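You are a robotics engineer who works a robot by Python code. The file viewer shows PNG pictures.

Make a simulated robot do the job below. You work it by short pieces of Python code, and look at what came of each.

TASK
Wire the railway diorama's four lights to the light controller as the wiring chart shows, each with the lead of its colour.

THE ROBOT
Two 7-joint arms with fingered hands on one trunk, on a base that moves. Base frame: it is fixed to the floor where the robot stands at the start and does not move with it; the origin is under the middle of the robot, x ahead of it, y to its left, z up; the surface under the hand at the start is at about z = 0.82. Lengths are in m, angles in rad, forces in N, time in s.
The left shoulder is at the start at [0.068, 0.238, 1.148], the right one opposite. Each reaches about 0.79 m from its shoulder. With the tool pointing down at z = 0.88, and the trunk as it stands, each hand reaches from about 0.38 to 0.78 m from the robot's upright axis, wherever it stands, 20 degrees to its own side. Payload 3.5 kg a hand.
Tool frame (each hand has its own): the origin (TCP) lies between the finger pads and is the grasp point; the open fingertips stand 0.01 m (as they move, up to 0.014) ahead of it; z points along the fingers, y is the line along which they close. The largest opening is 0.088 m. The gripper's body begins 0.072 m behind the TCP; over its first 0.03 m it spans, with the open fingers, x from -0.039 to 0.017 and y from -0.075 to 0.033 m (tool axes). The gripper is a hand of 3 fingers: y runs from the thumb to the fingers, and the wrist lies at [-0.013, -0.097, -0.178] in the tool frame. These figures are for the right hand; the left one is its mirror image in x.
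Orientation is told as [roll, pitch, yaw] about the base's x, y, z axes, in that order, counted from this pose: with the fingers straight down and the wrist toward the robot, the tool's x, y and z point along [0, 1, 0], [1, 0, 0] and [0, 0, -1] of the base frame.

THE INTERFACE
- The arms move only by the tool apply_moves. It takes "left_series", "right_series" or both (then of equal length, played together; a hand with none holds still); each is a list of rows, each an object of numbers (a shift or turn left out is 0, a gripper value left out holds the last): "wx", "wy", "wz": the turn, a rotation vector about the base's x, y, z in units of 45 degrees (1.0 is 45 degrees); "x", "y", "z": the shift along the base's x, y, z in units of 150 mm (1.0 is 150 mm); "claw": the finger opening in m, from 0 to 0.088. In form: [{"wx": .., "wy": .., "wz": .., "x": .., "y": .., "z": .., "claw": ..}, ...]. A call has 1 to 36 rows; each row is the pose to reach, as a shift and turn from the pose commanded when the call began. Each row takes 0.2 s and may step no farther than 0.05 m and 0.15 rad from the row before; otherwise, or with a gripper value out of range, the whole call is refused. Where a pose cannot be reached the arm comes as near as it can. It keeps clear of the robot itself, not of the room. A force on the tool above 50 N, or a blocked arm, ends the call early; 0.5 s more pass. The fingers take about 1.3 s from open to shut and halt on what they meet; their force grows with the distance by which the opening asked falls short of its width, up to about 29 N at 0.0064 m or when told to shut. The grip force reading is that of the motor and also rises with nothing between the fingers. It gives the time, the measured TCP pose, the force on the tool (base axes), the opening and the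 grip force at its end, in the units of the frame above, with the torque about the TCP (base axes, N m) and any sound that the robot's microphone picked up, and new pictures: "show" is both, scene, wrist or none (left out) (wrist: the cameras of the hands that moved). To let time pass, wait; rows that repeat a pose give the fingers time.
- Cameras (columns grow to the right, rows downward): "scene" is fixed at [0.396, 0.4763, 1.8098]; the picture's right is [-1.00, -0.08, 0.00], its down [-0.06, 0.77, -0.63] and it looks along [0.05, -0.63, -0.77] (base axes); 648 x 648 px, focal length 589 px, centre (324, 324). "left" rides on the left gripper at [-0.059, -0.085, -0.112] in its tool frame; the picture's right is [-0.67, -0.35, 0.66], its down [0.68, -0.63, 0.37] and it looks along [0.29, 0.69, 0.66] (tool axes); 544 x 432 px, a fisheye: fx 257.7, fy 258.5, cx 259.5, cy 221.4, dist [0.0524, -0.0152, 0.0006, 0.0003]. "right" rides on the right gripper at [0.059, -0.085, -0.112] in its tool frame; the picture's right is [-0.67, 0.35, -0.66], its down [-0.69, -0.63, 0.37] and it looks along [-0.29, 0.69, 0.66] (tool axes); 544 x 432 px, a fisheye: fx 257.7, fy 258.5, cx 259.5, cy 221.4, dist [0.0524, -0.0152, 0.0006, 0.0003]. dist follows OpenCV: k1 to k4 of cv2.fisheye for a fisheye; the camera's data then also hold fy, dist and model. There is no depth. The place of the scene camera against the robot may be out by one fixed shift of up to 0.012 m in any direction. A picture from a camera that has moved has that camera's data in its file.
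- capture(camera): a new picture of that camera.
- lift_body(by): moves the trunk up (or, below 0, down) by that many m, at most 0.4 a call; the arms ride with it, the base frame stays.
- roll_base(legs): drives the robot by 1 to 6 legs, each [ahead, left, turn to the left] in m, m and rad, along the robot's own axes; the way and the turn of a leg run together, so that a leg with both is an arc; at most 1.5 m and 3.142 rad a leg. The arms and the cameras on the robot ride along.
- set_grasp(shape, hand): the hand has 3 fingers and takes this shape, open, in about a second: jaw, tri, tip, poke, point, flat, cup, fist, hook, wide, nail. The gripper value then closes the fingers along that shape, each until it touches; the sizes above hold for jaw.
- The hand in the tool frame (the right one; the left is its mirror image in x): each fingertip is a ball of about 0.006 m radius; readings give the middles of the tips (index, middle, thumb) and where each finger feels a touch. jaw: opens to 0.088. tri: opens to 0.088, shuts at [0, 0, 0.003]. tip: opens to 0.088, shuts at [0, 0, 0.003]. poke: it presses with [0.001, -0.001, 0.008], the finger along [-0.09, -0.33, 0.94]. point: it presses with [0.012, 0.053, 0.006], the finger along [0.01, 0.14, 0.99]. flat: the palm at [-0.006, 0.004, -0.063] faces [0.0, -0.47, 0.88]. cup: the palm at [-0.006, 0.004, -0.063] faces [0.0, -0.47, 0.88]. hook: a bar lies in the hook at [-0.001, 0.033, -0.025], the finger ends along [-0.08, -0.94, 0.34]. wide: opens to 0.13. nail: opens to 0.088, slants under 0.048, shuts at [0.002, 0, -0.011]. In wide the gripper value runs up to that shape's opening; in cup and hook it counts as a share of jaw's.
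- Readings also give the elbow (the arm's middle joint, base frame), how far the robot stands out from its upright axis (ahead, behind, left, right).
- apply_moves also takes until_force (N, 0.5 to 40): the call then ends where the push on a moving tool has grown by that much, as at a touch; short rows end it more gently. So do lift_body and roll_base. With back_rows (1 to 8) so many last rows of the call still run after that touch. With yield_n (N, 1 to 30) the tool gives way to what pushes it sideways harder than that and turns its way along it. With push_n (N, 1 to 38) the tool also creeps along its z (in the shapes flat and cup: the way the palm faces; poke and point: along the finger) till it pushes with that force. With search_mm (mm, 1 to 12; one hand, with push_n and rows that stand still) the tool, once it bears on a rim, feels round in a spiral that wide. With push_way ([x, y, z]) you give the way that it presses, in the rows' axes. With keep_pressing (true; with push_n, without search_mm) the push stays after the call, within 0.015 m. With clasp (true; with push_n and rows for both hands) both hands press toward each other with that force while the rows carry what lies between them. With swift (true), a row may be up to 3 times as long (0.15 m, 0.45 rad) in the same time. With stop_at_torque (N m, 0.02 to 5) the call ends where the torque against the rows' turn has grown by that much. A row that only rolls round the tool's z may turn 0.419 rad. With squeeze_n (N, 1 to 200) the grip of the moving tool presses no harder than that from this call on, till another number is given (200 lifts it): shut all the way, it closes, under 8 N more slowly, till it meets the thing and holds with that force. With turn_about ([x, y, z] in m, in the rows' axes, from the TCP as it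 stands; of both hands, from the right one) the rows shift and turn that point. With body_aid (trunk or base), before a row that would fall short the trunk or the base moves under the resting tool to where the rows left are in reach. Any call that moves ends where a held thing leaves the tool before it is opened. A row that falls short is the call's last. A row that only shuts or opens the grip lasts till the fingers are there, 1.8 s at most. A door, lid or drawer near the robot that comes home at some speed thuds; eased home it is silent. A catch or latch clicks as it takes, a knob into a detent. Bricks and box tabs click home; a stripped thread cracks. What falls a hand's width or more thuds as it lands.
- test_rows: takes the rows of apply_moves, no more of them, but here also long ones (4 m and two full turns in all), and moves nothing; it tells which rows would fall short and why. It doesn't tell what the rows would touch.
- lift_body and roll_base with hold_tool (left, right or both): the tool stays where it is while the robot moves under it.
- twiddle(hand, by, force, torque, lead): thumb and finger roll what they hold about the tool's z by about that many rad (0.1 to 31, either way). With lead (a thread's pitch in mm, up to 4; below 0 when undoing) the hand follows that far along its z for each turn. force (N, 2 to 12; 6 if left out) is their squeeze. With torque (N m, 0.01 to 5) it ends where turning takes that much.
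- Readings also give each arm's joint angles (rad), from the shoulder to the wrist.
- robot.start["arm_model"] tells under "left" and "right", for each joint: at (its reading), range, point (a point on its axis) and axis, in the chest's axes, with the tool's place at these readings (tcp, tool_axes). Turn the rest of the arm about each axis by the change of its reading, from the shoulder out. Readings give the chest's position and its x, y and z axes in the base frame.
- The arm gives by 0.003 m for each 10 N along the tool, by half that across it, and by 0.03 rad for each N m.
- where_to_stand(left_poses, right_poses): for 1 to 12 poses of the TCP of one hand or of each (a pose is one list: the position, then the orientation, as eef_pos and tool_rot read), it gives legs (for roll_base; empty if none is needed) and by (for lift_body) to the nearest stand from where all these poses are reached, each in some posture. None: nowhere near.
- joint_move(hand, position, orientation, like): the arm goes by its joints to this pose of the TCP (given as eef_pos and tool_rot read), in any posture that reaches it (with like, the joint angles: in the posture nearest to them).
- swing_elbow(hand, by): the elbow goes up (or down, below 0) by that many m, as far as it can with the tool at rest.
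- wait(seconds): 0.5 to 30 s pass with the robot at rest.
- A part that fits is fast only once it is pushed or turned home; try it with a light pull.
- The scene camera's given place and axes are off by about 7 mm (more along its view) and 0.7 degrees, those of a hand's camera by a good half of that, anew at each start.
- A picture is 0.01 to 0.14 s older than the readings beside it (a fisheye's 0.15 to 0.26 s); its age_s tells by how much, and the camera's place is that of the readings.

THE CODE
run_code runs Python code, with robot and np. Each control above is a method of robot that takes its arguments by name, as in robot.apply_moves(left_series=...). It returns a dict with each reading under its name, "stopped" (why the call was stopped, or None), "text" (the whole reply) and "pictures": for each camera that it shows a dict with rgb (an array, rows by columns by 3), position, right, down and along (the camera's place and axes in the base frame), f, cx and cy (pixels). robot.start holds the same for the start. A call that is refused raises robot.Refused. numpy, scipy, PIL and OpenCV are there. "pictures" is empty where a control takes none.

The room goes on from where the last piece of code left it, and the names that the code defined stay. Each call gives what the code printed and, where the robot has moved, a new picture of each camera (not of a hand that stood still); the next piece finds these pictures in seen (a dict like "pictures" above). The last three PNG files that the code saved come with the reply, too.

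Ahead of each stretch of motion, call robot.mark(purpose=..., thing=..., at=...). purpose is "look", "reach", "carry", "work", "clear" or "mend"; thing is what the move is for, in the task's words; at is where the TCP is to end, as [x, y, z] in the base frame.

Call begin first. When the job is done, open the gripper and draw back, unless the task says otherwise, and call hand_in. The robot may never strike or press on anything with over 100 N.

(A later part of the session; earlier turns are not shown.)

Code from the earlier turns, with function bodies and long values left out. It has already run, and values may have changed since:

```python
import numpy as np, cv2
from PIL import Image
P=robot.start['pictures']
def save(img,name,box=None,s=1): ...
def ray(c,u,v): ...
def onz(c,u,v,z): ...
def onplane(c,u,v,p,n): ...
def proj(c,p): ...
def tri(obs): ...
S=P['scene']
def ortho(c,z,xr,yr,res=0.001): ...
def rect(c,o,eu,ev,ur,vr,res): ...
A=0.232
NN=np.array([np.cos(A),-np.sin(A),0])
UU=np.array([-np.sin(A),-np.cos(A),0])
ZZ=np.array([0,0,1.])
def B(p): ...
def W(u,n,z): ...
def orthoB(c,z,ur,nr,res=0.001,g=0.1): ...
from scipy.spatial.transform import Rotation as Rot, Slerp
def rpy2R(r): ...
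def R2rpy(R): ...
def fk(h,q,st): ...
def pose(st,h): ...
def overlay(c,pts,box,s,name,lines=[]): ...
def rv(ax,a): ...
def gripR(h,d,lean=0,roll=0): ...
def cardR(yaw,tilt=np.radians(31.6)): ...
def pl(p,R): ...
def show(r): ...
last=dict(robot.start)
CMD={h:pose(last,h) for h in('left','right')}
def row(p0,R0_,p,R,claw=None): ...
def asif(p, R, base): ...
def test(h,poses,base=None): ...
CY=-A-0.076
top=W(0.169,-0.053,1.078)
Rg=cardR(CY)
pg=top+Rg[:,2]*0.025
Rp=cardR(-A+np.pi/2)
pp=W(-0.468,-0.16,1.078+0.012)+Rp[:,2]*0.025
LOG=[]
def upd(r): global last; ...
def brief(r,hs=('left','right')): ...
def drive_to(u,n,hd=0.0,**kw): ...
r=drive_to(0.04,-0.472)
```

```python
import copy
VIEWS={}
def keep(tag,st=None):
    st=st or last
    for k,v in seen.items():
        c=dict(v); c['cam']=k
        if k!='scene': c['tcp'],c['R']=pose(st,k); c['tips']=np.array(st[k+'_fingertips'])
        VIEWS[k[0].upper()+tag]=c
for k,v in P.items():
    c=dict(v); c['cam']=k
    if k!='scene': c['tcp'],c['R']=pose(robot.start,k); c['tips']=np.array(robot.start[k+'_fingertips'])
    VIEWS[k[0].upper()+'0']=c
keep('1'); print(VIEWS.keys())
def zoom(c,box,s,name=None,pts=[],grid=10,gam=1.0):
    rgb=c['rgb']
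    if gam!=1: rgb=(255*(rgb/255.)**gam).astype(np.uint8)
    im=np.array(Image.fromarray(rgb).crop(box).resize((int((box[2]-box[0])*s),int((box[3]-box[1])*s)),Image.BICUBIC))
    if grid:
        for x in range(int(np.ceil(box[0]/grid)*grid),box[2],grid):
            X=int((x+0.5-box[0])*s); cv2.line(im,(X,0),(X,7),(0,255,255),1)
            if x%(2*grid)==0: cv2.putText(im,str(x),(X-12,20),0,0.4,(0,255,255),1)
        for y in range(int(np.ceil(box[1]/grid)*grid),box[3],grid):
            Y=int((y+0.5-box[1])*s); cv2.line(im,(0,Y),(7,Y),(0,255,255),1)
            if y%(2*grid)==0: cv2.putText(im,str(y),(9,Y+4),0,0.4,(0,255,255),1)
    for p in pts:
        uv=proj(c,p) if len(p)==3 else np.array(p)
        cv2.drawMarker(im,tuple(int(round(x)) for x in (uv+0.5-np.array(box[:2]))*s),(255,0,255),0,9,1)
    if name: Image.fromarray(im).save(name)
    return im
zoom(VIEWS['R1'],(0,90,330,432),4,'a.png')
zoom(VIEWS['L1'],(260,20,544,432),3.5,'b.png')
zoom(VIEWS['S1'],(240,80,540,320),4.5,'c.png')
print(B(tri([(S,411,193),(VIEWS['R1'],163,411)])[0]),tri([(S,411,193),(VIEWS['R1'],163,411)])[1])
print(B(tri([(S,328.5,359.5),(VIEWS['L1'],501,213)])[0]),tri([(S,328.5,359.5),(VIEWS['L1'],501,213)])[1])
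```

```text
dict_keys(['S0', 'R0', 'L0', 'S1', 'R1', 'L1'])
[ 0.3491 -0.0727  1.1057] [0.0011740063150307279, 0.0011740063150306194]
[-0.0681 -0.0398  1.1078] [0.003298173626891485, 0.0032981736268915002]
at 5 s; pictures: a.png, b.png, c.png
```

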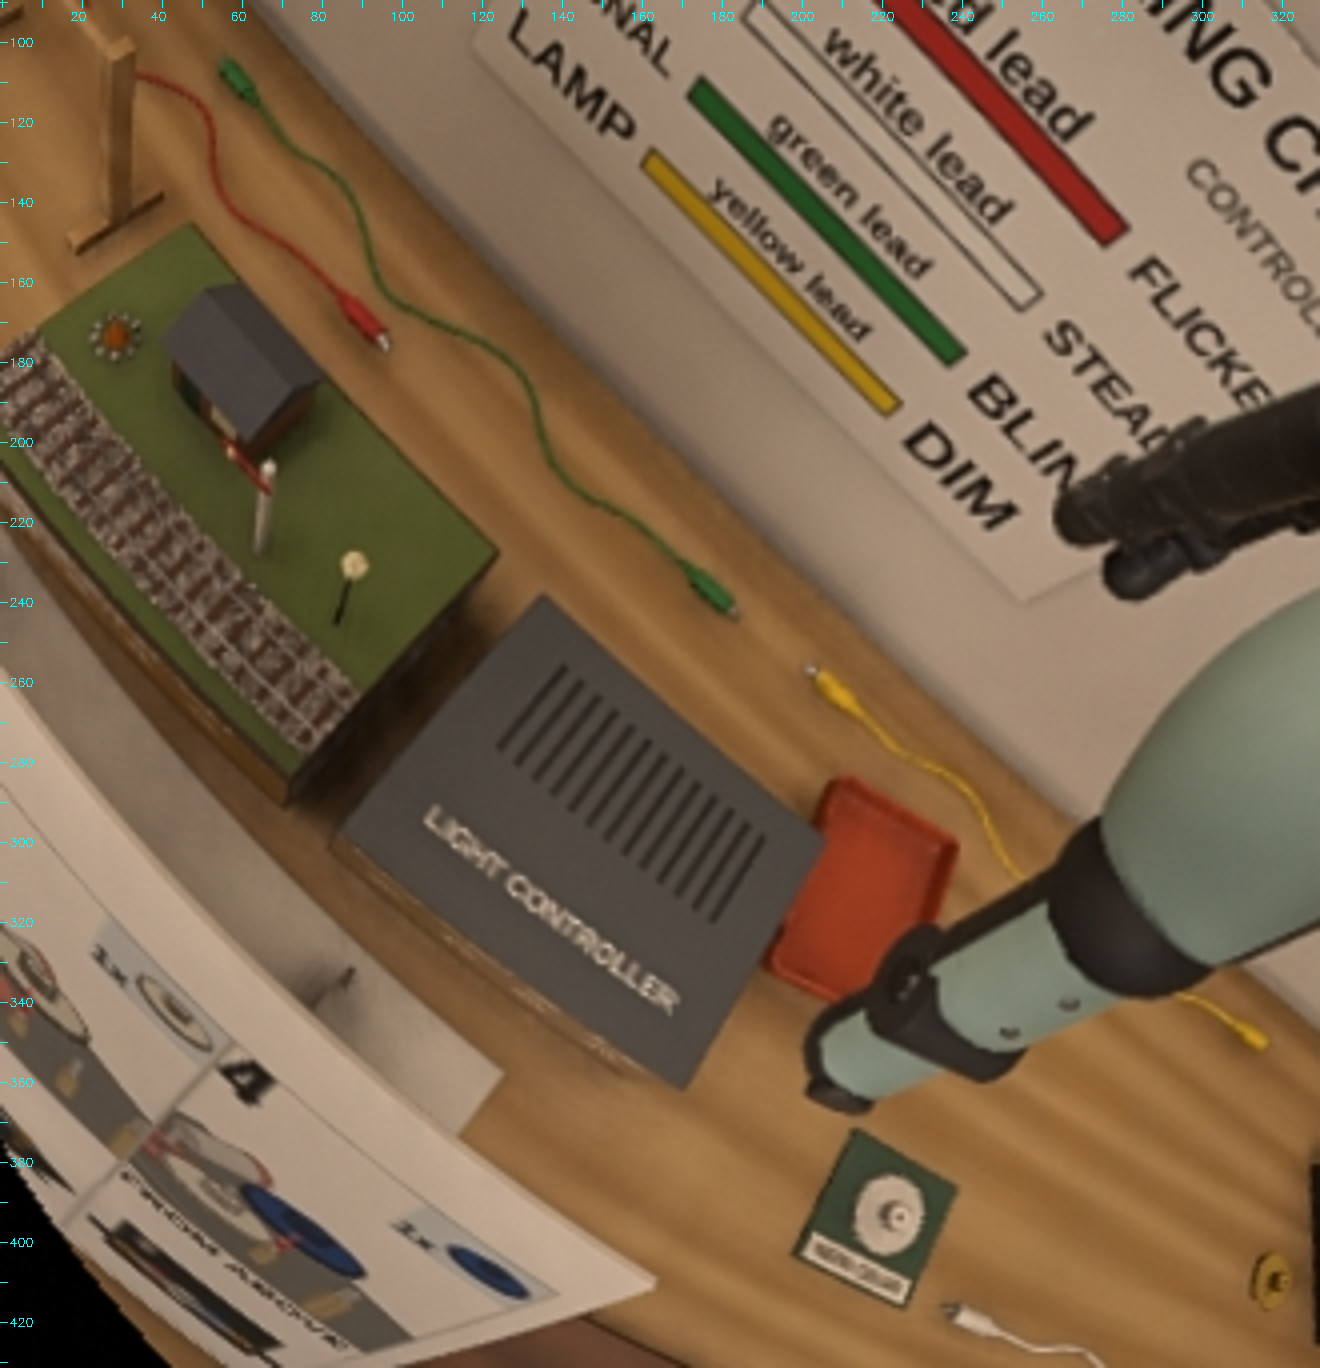

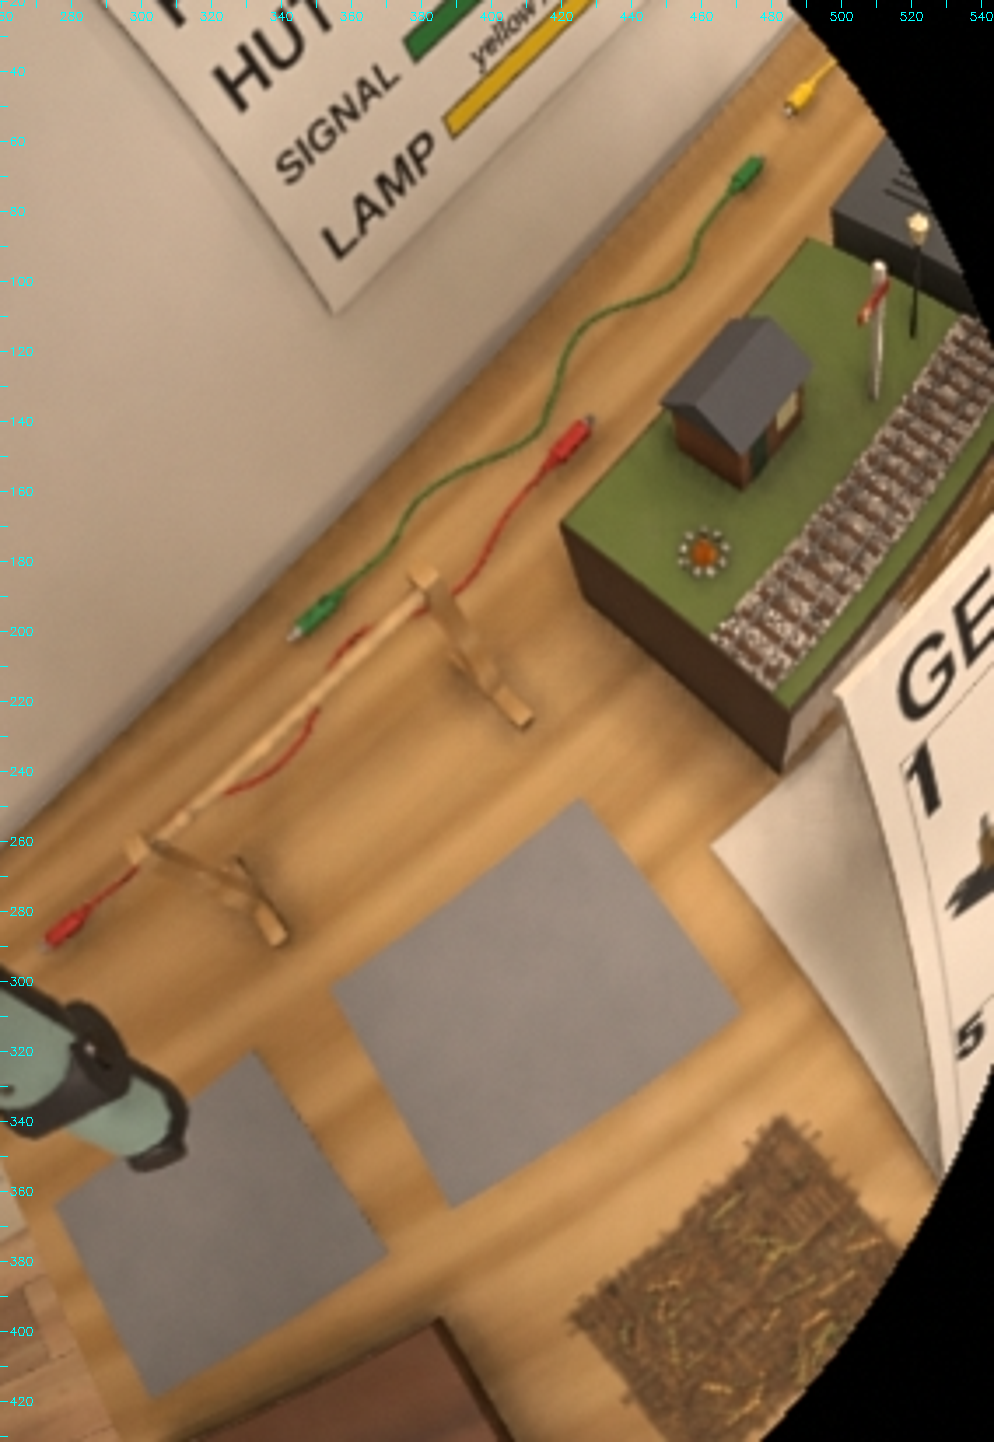

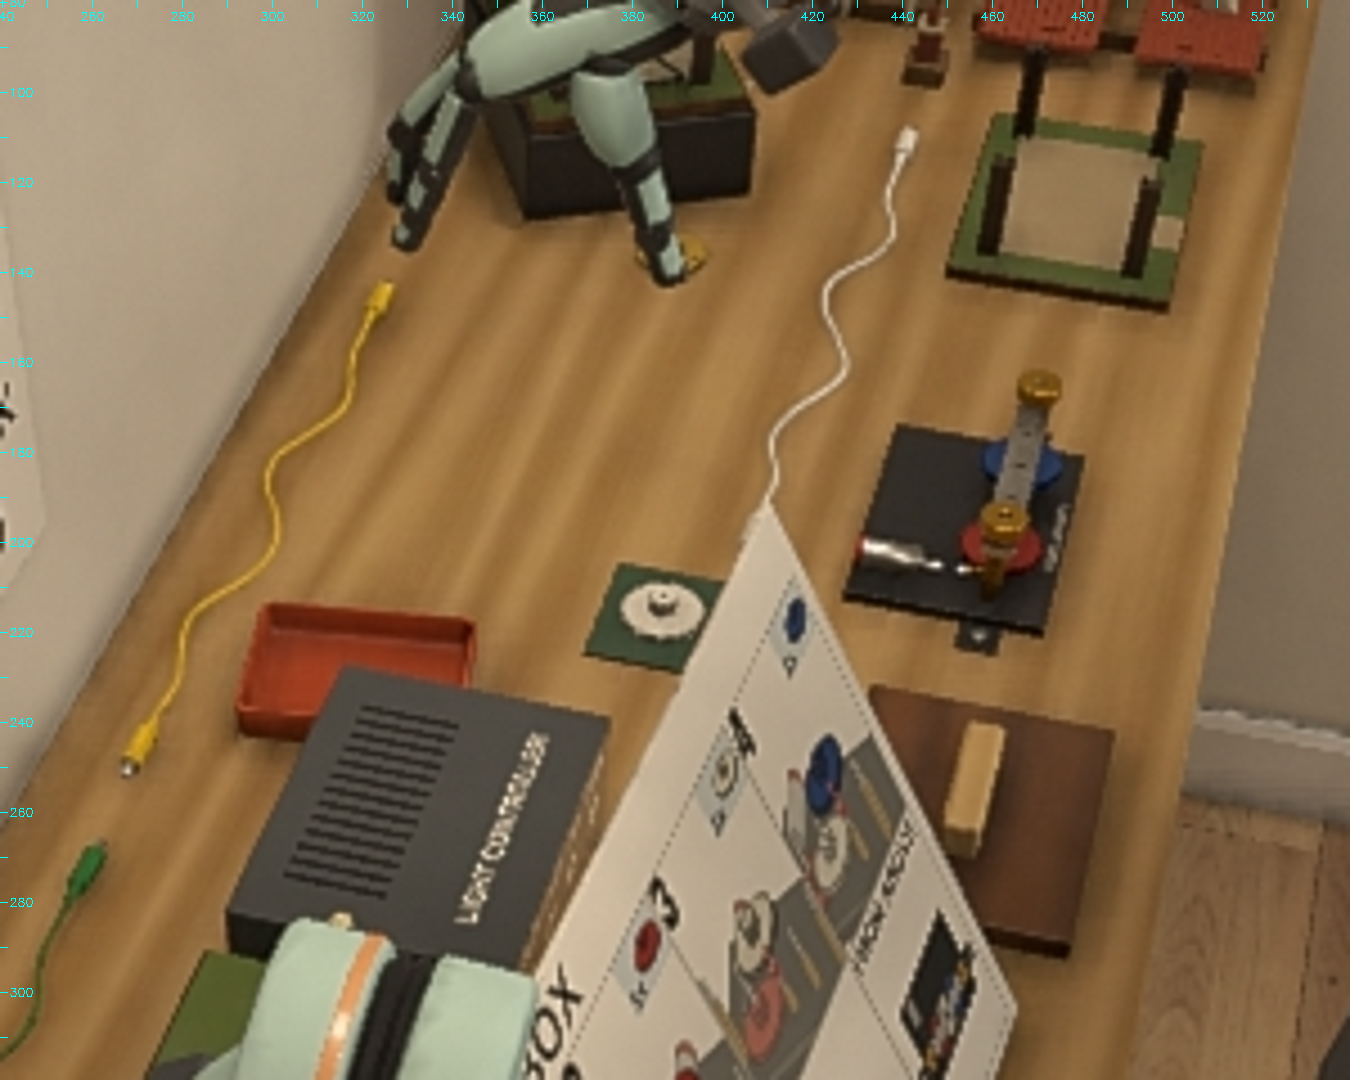

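```python
from scipy.optimize import least_squares
OBS=[]
def addobs(view,box,s,d,sig=0.6):
    for k,(X,Y) in d.items(): OBS.append((view,k,X/s+box[0]-0.5,Y/s+box[1]-0.5,sig))
addobs('R1',(0,90),4,dict(dTBL=(191,222),dTBR=(499,552),cTBL=(545,594),cTFL=(341,832),cTFR=(686,1091),cTBR=(825,846),kTR=(657,1283),kBR=(503,1073),lamp=(354,565),sig=(268,466),fire=(116,335),chBR=(1024,603),chBL=(470,40),wBL=(855,1128),wBR=(958,1189),wFR=(905,1308),wFL=(793,1253),rackR=(120,48),redR=(389,349),greenR=(739,617),yelL=(806,667),whL=(943,1308)))
addobs('L1',(260,20),3.5,dict(dTBL=(561,524),dTBR=(807,237),dTFL=(789,708),dBFL=(781,773),cTBL=(832,206),kTL=(835,693),kBL=(711,846),lamp=(918,225),sig=(879,266),fire=(704,551),chBL=(335,315),m1BR=(580,798),m1FR=(741,1012),m1FL=(453,1209),m1BL=(331,989),m2BR=(255,1050),m2FR=(389,1252),m2FL=(155,1399),m2BL=(54,1209),rackR=(424,576),rackL=(137,850),greenL=(290,639),redR=(593,417),yelL=(787,114),brBR=(438,1319)))
addobs('S1',(240,80),4.5,dict(cTBR=(342,666),cTFR=(610,717),cTBL=(227,908),kTR=(768,501),dTBR=(206,952),wBR=(619,563),wBL=(585,654),yelL=(126,774),greenR=(104,840)))
addobs('S0',(200,180),4,dict(dTBL=(183,778),dTFL=(468,850),dBFL=(470,938),cTFL=(616,465),kTL=(514,718),kBL=(440,1026),lamp=(462,420),sig=(437,468),fire=(334,757),m1BR=(288,1048),m1FR=(549,1137),rackR=(102,840),redR=(137,686)))
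addobs('S0',(100,40),4,dict(chBL=(257,1178),chBR=(603,625)))
addobs('R0',(0,150),5,dict(dTBL=(642,54),dTFL=(108,302),fire=(478,252),sig=(916,695),lamp=(1057,905),kBL=(52,270),m1BR=(217,84),redR=(924,338)))
addobs('R0',(0,0),2.5,dict(dTBR=(584,766),chBL=(582,304),rackR=(285,219),rackL=(172,30),greenL=(335,262),yelL=(747,845),cTFL=(441,1028),cTBR=(790,997)))
addobs('L0',(250,0),4,dict(m1BR=(943,445),m1BL=(535,703),m1FL=(726,1076),m2BR=(396,799),m2FR=(599,1154),m2BL=(38,1054),rackL=(232,328),greenL=(504,276),redL=(90,680),kBL=(1149,523)))
for k in('R1','L1'):
    c=VIEWS[k]; print(k,[proj(c,c['tcp']+c['R']@t) for t in c['tips']])
c=VIEWS['R1']; zoom(c,(180,180,330,390),6,'a.png',[c['tcp']+c['R']@t for t in c['tips']],gam=0.6)
c=VIEWS['L1']; zoom(c,(190,170,340,380),6,'b.png',[c['tcp']+c['R']@t for t in c['tips']],gam=0.6)
zoom(VIEWS['S1'],(100,400,360,648),5,'c.png')
```

```text
R1 [array([272.5892, 211.0526]), array([283.9998, 223.5094]), array([214.8513, 343.2741])]
L1 [array([246.8194, 214.9033]), array([233.9671, 226.7065]), array([303.0511, 346.4021])]
at 5 s; pictures: a.png, b.png, c.png
```

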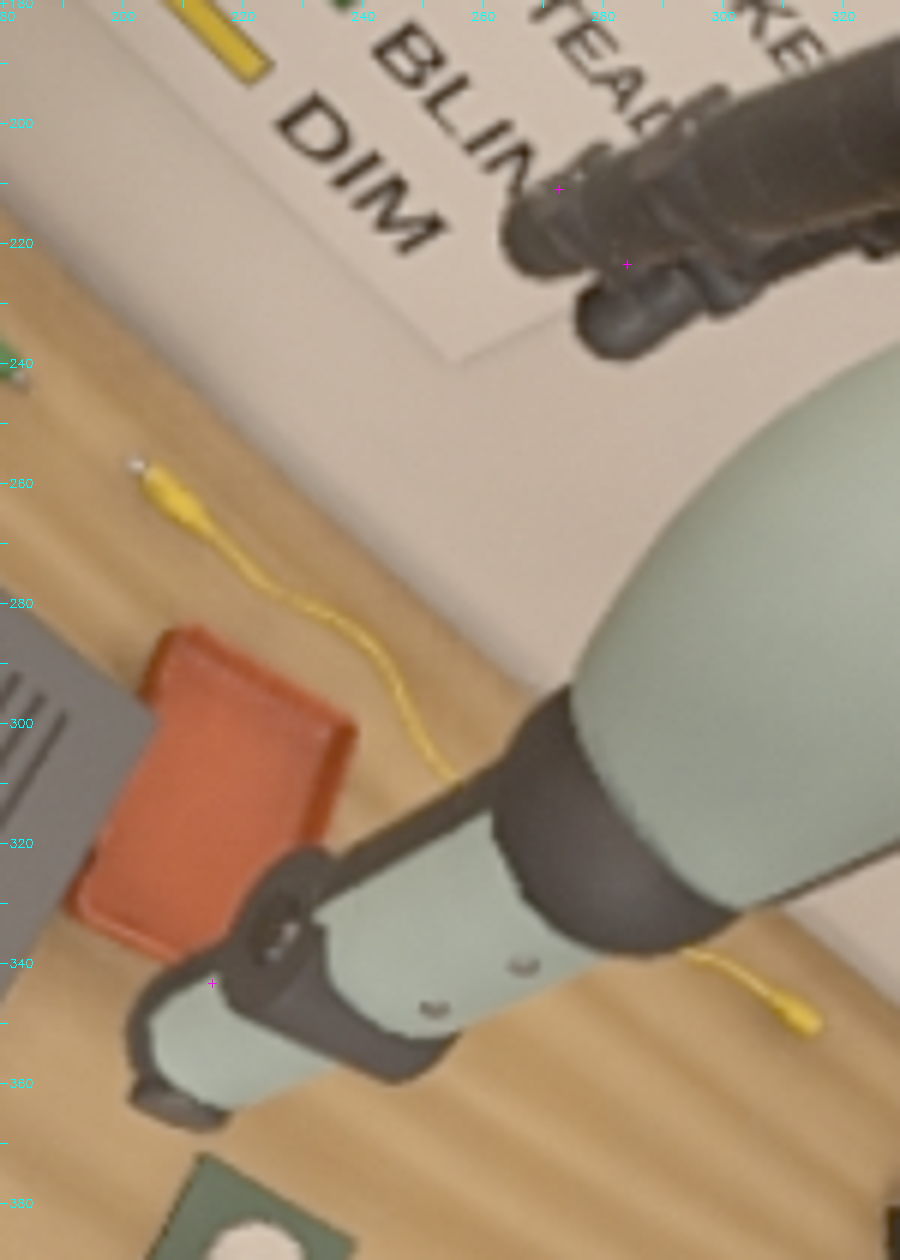

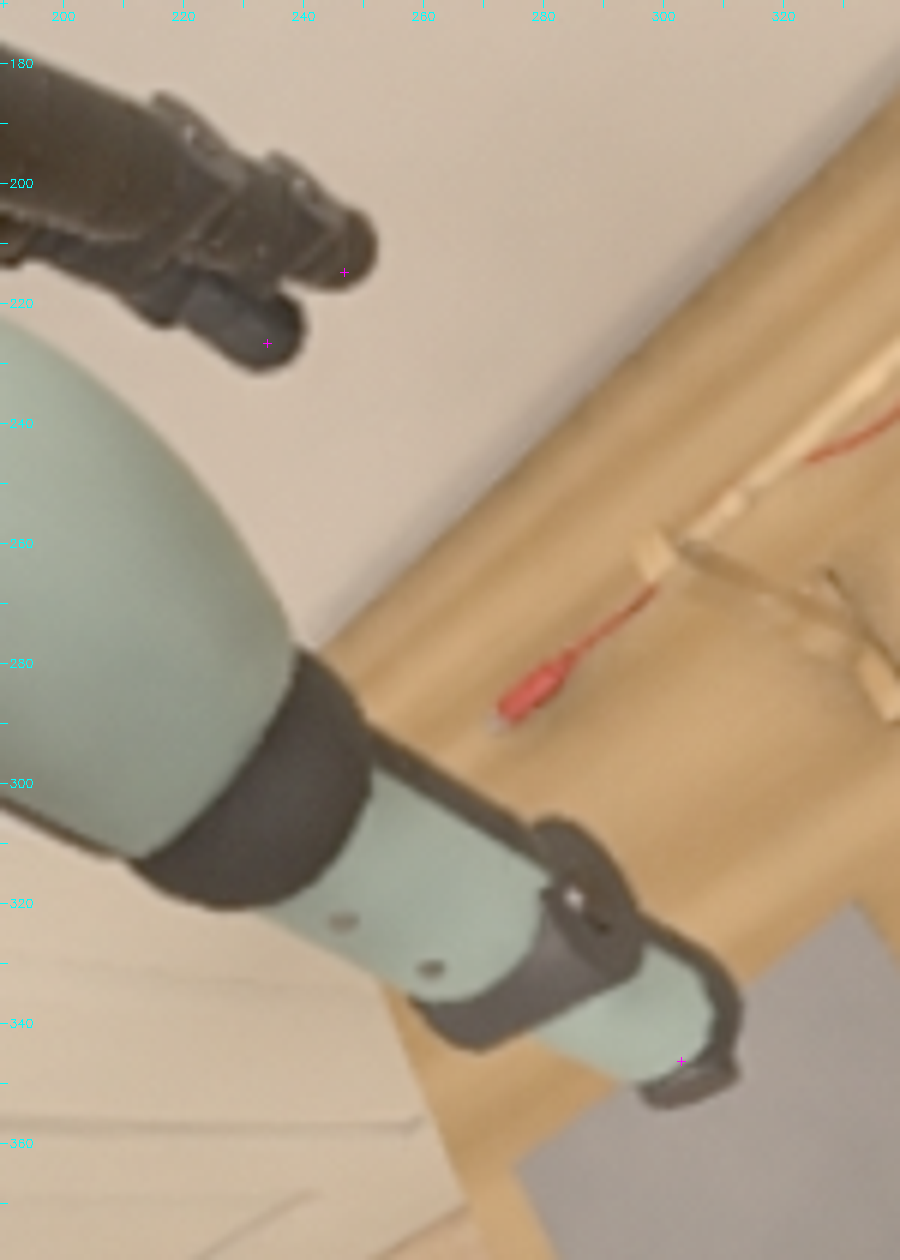

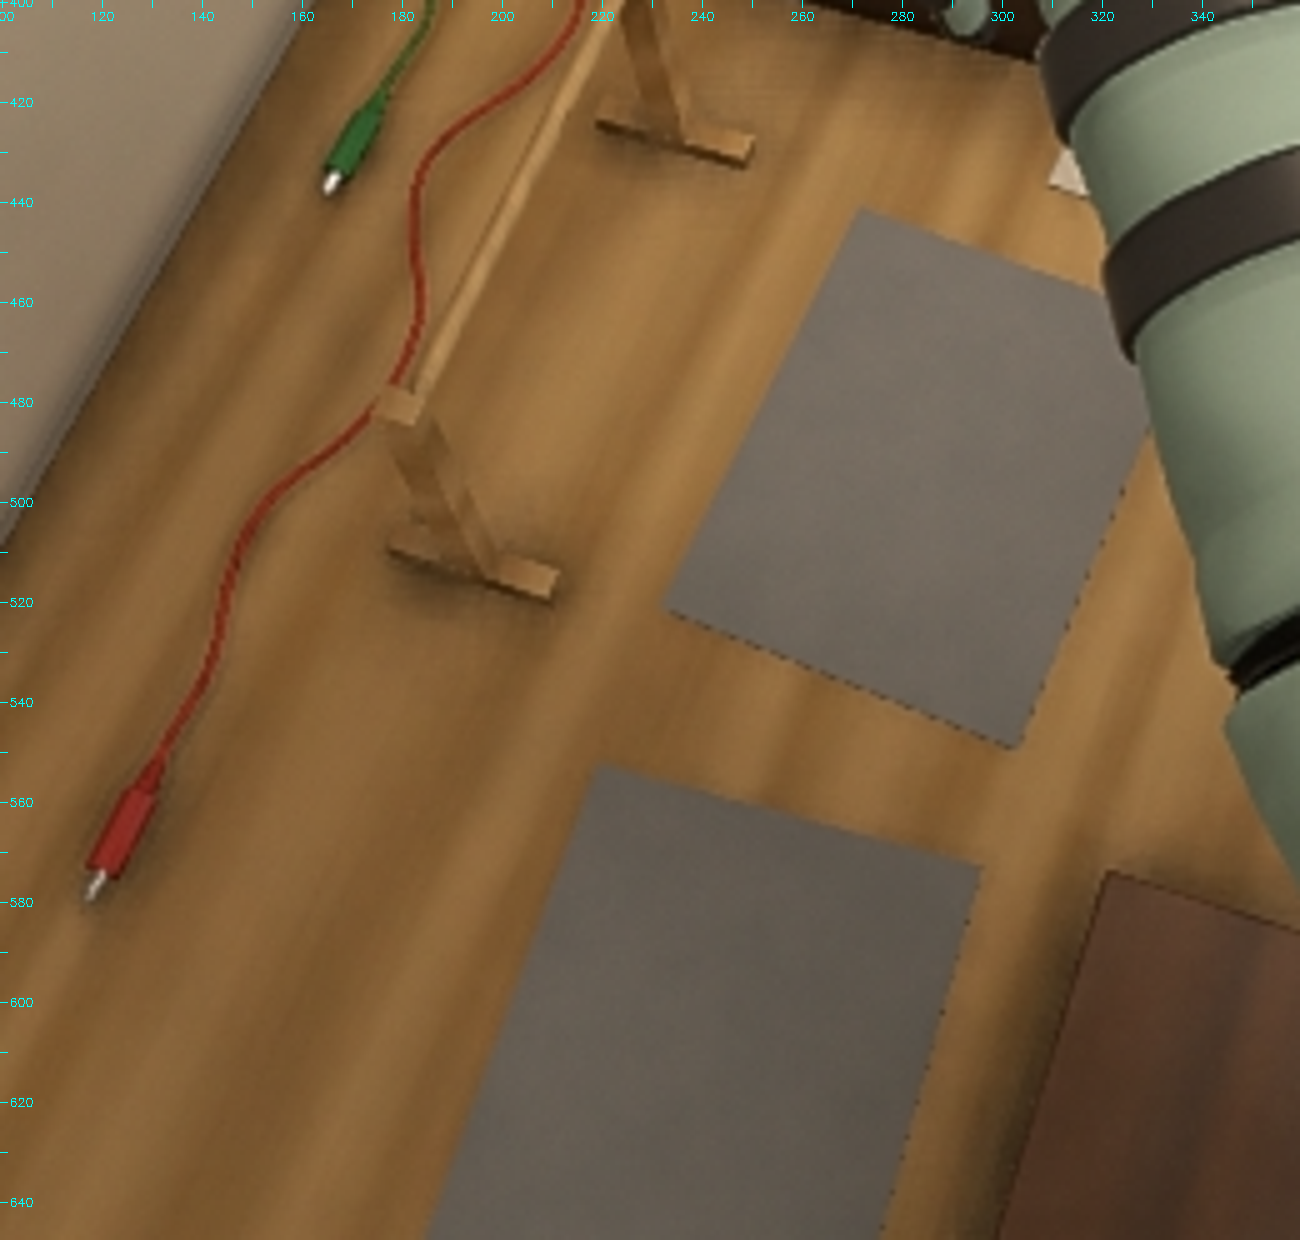

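```python
addobs('S1',(100,400),5,dict(greenL=(329,193),redL=(89,899),rackL=(398,404),m1BL=(665,608),m1FL=(1018,748),m2BR=(597,762),m2FR=(982,868),brBR=(1108,871)))
KNOWN=[]  # view, world point, u, v, sigma
def tipW(view,i):
    c=VIEWS[view]; return c['tcp']+c['R']@c['tips'][i]
def addknown(view,box,s,p,XY,sig): KNOWN.append((view,p,XY[0]/s+box[0]-0.5,XY[1]/s+box[1]-0.5,sig))
addknown('R1',(180,180),6,tipW('R1',0),(548,232),1.0); addknown('R1',(180,180),6,tipW('R1',1),(620,317),1.0)
addknown('L1',(190,170),6,tipW('L1',0),(333,248),1.0); addknown('L1',(190,170),6,tipW('L1',1),(262,330),1.0)
addknown('S0',(260,130),6,tipW('R0',2),(436,828),1.0); addknown('S0',(260,130),6,tipW('R0',0),(104,830),1.0)
addknown('S0',(210,460),6,tipW('L0',1),(146,673),1.0)
addknown('S1',(240,80),4.5,tipW('R1',2),(668,266),1.0); addknown('S1',(240,80),4.5,tipW('R1',0),(407,232),1.0)
CAL={k:np.zeros(6) for k in('scene','left','right')}
def cal(c,x=None,dv=None):
    x=CAL[c['cam']] if x is None else x
    M=np.stack([c['right'],c['down'],c['along']],1)
    U_,_,V_=np.linalg.svd(M); M=U_@V_
    M2=M@Rot.from_rotvec(x[3:]).as_matrix(); pos=np.array(c['position'])+M@x[:3]
    if dv is not None:
        Rd=Rot.from_rotvec(dv[3:]).as_matrix(); M2=Rd@M2; pos=c['tcp']+Rd@(pos-c['tcp'])+dv[:3]
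    d=dict(c); d['position']=pos; d['right'],d['down'],d['along']=M2.T
    return d
LM={}; DV={}
def BA(verbose=True,extra=None,sp=0.0005,sr=0.002):
    names=sorted({o[1] for o in OBS if sum(1 for q in OBS if q[1]==o[1])>=2})
    views=sorted({o[0] for o in OBS if o[0][0]!='S'})
    ob=[o for o in OBS if o[1] in names]
    x0=[CAL['scene'],CAL['left'],CAL['right']]+[DV.get(v,np.zeros(6)) for v in views]
    for n in names: x0.append(LM[n] if n in LM else tri([(cal(VIEWS[o[0]]),o[2],o[3]) for o in ob if o[1]==n])[0])
    x0=np.concatenate(x0); nv=18+6*len(views)
    byv={}
    for o in ob: byv.setdefault(o[0],[]).append(o)
    byv={v:(np.array([names.index(o[1]) for o in l]),np.array([o[2:4] for o in l]),np.array([o[4] for o in l])) for v,l in byv.items()}
    def un(x):
        return dict(scene=x[:6],left=x[6:12],right=x[12:18]),{v:x[18+6*i:24+6*i] for i,v in enumerate(views)},x[nv:].reshape(-1,3)
    def f(x):
        C,D,Lm=un(x); res=[]
        for v,(idx,uv,sg) in byv.items():
            c=cal(VIEWS[v],C[VIEWS[v]['cam']],D.get(v))
            res.append(((np.atleast_2d(proj(c,Lm[idx]))-uv)/sg[:,None]).ravel())
        for v,p,u,w,sg in KNOWN:
            res.append((proj(cal(VIEWS[v],C[VIEWS[v]['cam']]),p)-[u,w])/sg)
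        res.append(C['scene']/np.array([.008,.008,.012,.01,.01,.01]))
        for k in('left','right'): res.append(C[k]/np.array([.003,.003,.004,.006,.006,.006]))
        for v in views: res.append(D[v]/np.array([sp]*3+[sr]*3))
        if extra: res.append(extra(dict(zip(names,Lm))))
        return np.concatenate(res)
    s=least_squares(f,x0,loss='soft_l1',x_scale=1e-3)
    C,D,Lm=un(s.x); CAL.update(C); DV.update(D); LM.update(dict(zip(names,Lm)))
    if verbose:
        print('cost',s.cost,len(s.fun)); print(CAL)
        for o in ob:
            e=proj(V(o[0]),LM[o[1]])-o[2:4]
            if np.linalg.norm(e)>1.3: print('res',o[:2],e)
        for v,p,u,w,sg in KNOWN: print('known',v,proj(cal(VIEWS[v]),p)-[u,w])
def V(v): return cal(VIEWS[v],None,DV.get(v))
BA()
for n,p in LM.items(): print(n,B(p))
print(DV)
```

```text
cost 30.763324093050976 260
{'scene': array([ 0.0072,  0.0114,  0.0142,  0.0004, -0.0133,  0.0155]), 'left': array([ 0.0012,  0.002 , -0.0021, -0.0017, -0.0014,  0.0063]), 'right': array([ 0.0011, -0.0048,  0.0002,  0.0026, -0.0011,  0.0046])}
res ('R1', 'cTBR') [ 0.3739 -1.4536]
res ('R1', 'chBL') [0.1528 1.4665]
res ('R0', 'yelL') [-0.3301 -1.6621]
known R1 [0.5307 0.3277]
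known R1 [ 0.051  -1.6399]
known L1 [0.5523 1.0629]
known L1 [-0.2055 -0.7797]
known S0 [0.2433 0.6434]
known S0 [-0.4573  0.6688]
known S0 [ 0.4465 -0.8424]
known S1 [ 0.0652 -0.2319]
known S1 [0.0929 0.41  ]
brBR [-0.2898 -0.0916  0.8331]
cTBL [0.2312 0.1436 0.8972]
cTBR [0.409  0.1457 0.8931]
cTFL [0.2323 0.0063 0.8942]
cTFR [0.4112 0.0068 0.8932]
chBL [-0.0016  0.3041  0.9424]
chBR [0.4192 0.3046 0.9419]
dBFL [-0.0144  0.0052  0.8238]
dTBL [-0.0146  0.142   0.8991]
dTBR [0.203  0.1436 0.8964]
dTFL [-0.0139  0.0063  0.9005]
fire [0.0143 0.0786 0.9033]
greenL [-0.1472  0.2561  0.829 ]
greenR [0.3184 0.2468 0.8282]
kBL [-0.0632  0.0046  0.824 ]
kTL [-0.0647 -0.0359  1.0842]
kTR [ 0.3567 -0.0673  1.0827]
lamp [0.1751 0.0667 0.9677]
m1BL [-0.2508  0.0777  0.823 ]
m1BR [-0.0925  0.0674  0.8228]
m1FL [-0.2597 -0.0504  0.8229]
m1FR [-0.1016 -0.0605  0.8263]
m2BL [-0.4607  0.0658  0.828 ]
m2BR [-0.3044  0.0779  0.8225]
m2FR [-0.2981 -0.0516  0.8218]
rackL [-0.2565  0.1434  0.9507]
rackR [-0.0851  0.1429  0.9513]
redL [-0.3918  0.2127  0.8276]
redR [0.0744 0.214  0.8271]
sig [0.1311 0.0645 0.9813]
wBL [0.5351 0.0499 0.8195]
wBR [0.6136 0.0502 0.8207]
yelL [0.369  0.2534 0.8265]
{'L0': array([-0.0003, -0.0007, -0.0001, -0.001 ,  0.0008, -0.0008]), 'L1': array([ 0.0005,  0.0006,  0.0002,  0.0014, -0.0012,  0.0006]), 'R0': array([-0.0002,  0.0001,  0.    ,  0.0019, -0.0005, -0.0008]), 'R1': array([ 0.0001, -0.0001, -0.0002, -0.0008,  0.0008,  0.0006])}
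at 5 s; pictures: none, as the robot has not moved
```

```python
from scipy.interpolate import PchipInterpolator
def plan(wps,vmax=0.036,wmax=0.12,nmin=2,ease=True,knots=None):
    # wps: {hand:[(p,R,claw or None),...]} the same number for each hand
    data={}
    for h,l in wps.items():
        p0,R0_=CMD[h]; c=last[h+'_width']; 
        ar=[np.r_[np.zeros(6),min(c,0.088)]]
        for p,R,cl in l:
            c=c if cl is None else cl
            ar.append(np.r_[np.array(p)-p0,Rot.from_matrix(R@R0_.T).as_rotvec(),min(c,0.088)])
        data[h]=np.array(ar)
    if knots is None:
        seg=np.max([np.maximum(np.linalg.norm(np.diff(a[:,:3],axis=0),axis=1)/vmax,np.linalg.norm(np.diff(a[:,3:6],axis=0),axis=1)/wmax) for a in data.values()],0)
        knots=np.r_[0,np.cumsum(np.maximum(seg,0.3))]
    N=max(nmin,int(np.ceil(knots[-1])))
    while True:
        s=np.arange(1,N+1)/N
        if ease and N>3:
            w=np.minimum(1,np.minimum(np.arange(1,N+1)/2.5,np.arange(N,0,-1)/3.0)); s=np.cumsum(w)/w.sum()
        out={};ok=True
        for h,a in data.items():
            v=PchipInterpolator(knots,a)(s*knots[-1]); vv=np.vstack([a[0],v])
            dp=np.linalg.norm(np.diff(vv[:,:3],axis=0),axis=1).max()
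            rr=Rot.from_rotvec(vv[:,3:6]); dw=(rr[1:]*rr[:-1].inv()).magnitude().max()
            if dp>min(0.049,vmax*1.3) or dw>min(0.147,wmax*1.25): ok=False
            out[h]=v
        if ok: break
        N+=1
    rows={}
    for h,v in out.items():
        useclaw=any(w[2] is not None for w in wps[h])
        rows[h+'_series']=[dict(x=float(a[0]/.15),y=float(a[1]/.15),z=float(a[2]/.15),wx=float(a[3]/(np.pi/4)),wy=float(a[4]/(np.pi/4)),wz=float(a[5]/(np.pi/4)),**({'claw':float(np.clip(a[6],0,0.088))} if useclaw else {})) for a in v]
    return rows
def poses_of(rows,h):
    p0,R0_=CMD[h]
    return [(p0+0.15*np.array([r.get('x',0),r.get('y',0),r.get('z',0)]),Rot.from_rotvec(np.pi/4*np.array([r.get('wx',0),r.get('wy',0),r.get('wz',0)])).as_matrix()@R0_) for r in rows[h+'_series']]
def run(rows,**kw):
    r=upd(robot.apply_moves(**rows,**kw)); LOG.append(r['text'])
    brief(r,[k.split('_')[0] for k in rows]); return r
def chk(rows):
    t=robot.test_rows(**rows)['text']; t=[l for l in t.split('\n') if 'fingertips' not in l]; print(len(list(rows.values())[0]),'rows:',t); return t[0].startswith('every')
def mark(purpose,thing,p): robot.mark(purpose=purpose,thing=thing,at=[round(float(x),4) for x in p])
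Sc=V('S0')
kFL=onz(Sc,409,470.7,0.823); kFR=onz(Sc,465.7,303.5,0.823); print(B(kFL),B(kFR))
ktop=(LM['kTL']+LM['kTR'])/2; e=LM['kTL']-LM['kTR']; CY=np.arctan2(e[1],e[0])-np.pi/2
kf=(kFL+kFR)/2; d=ktop-kf; dn=np.array([np.cos(CY),np.sin(CY),0]); TILT=np.arctan2(d@dn,d[2]); print(B(ktop),CY,np.degrees(TILT),np.linalg.norm(d))
Rg=cardR(CY,TILT); pg=ktop+Rg[:,2]*0.025
pre=ktop-Rg[:,2]*0.04
rows=plan({'left':[(W(0.06,-0.01,1.16),cardR(CY,TILT*0.8),0.07),(pre,Rg,0.05)],
           'right':[(W(0.44,0.0,1.225),CMD['right'][1],None),(W(0.47,0.0,1.225),CMD['right'][1],None)]})
if chk(rows):
    mark('reach','gearbox card that blocks the sockets',pg); r=run(rows)
```

```text
[-0.0755 -0.1846  0.823 ] [ 0.3426 -0.2175  0.823 ]
[ 0.146  -0.0516  1.0834] -0.3061863753069698 29.9359343947162 0.3005396452003005
10 rows: ['every row is in reach']
t 7.1 stopped: None | base [ 0.0426 -0.4714] 0.002 chest [-0.0391, -0.0312, 1.3345]
  left B [ 0.1436 -0.029   1.1171] rot [0.001, 0.524, -0.304] F [0.0, -0.4, -1.2] T [-0.01, 0.0, 0.01] w 0.0447 g 0.0 elb [-0.13   -0.1523  1.314 ] q [1.478, 0.138, -1.166, 1.114, 1.888, -1.904, 1.763]
  right B [0.4688 0.0018 1.224 ] rot [0.002, 0.0, -0.225] F [0.5, 0.2, -0.1] T [-0.01, 0.01, -0.01] w 0.0879 g 0.1 elb [ 0.5633 -0.3738  1.4123] q [1.122, 1.73, -1.084, 1.833, -1.923, 1.072, -2.937]
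  >> left joints allow a turn about the tool's z of: [1.571, -0.698]
  >> right joints allow a turn about the tool's z of: [5.934, 0.0]
at 7 s; pictures: scene, right, left
```

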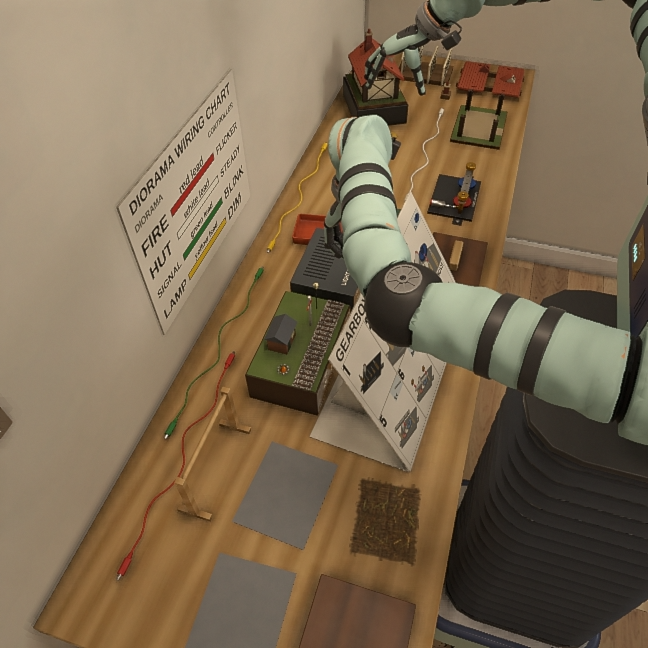

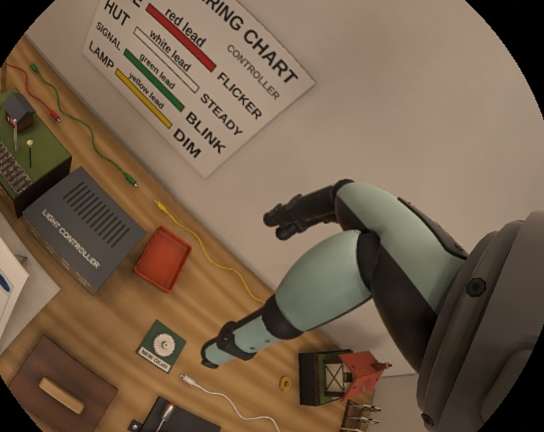

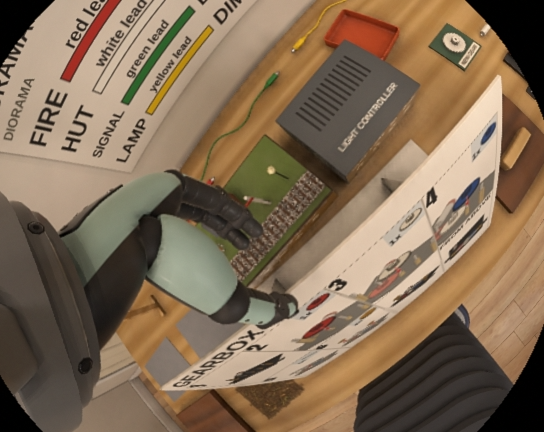

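```python
keep('2')
c=V('L2'); e=[LM['kTL']+(LM['kTR']-LM['kTL'])*t for t in np.linspace(0,1,11)]
zoom(c,(130,0,544,432),3,'a.png',e+[LM[k] for k in('cTBL','cTBR','cTFL','cTFR','dTBR','lamp','wBL','wBR','yelL','greenR')])
zoom(V('R2'),(0,40,400,432),3.2,'b.png',[LM[k] for k in('cTBL','cTBR','cTFL','cTFR','dTBR','lamp','wBL','wBR','yelL','greenR','chBR','redR')])
print(last['left_fingertips'])
```

```text
[[-0.0052, 0.0282, 0.0031], [0.0092, 0.0298, 0.0024], [-0.0004, -0.0281, 0.0036]]
at 7 s; pictures: a.png, b.png
```

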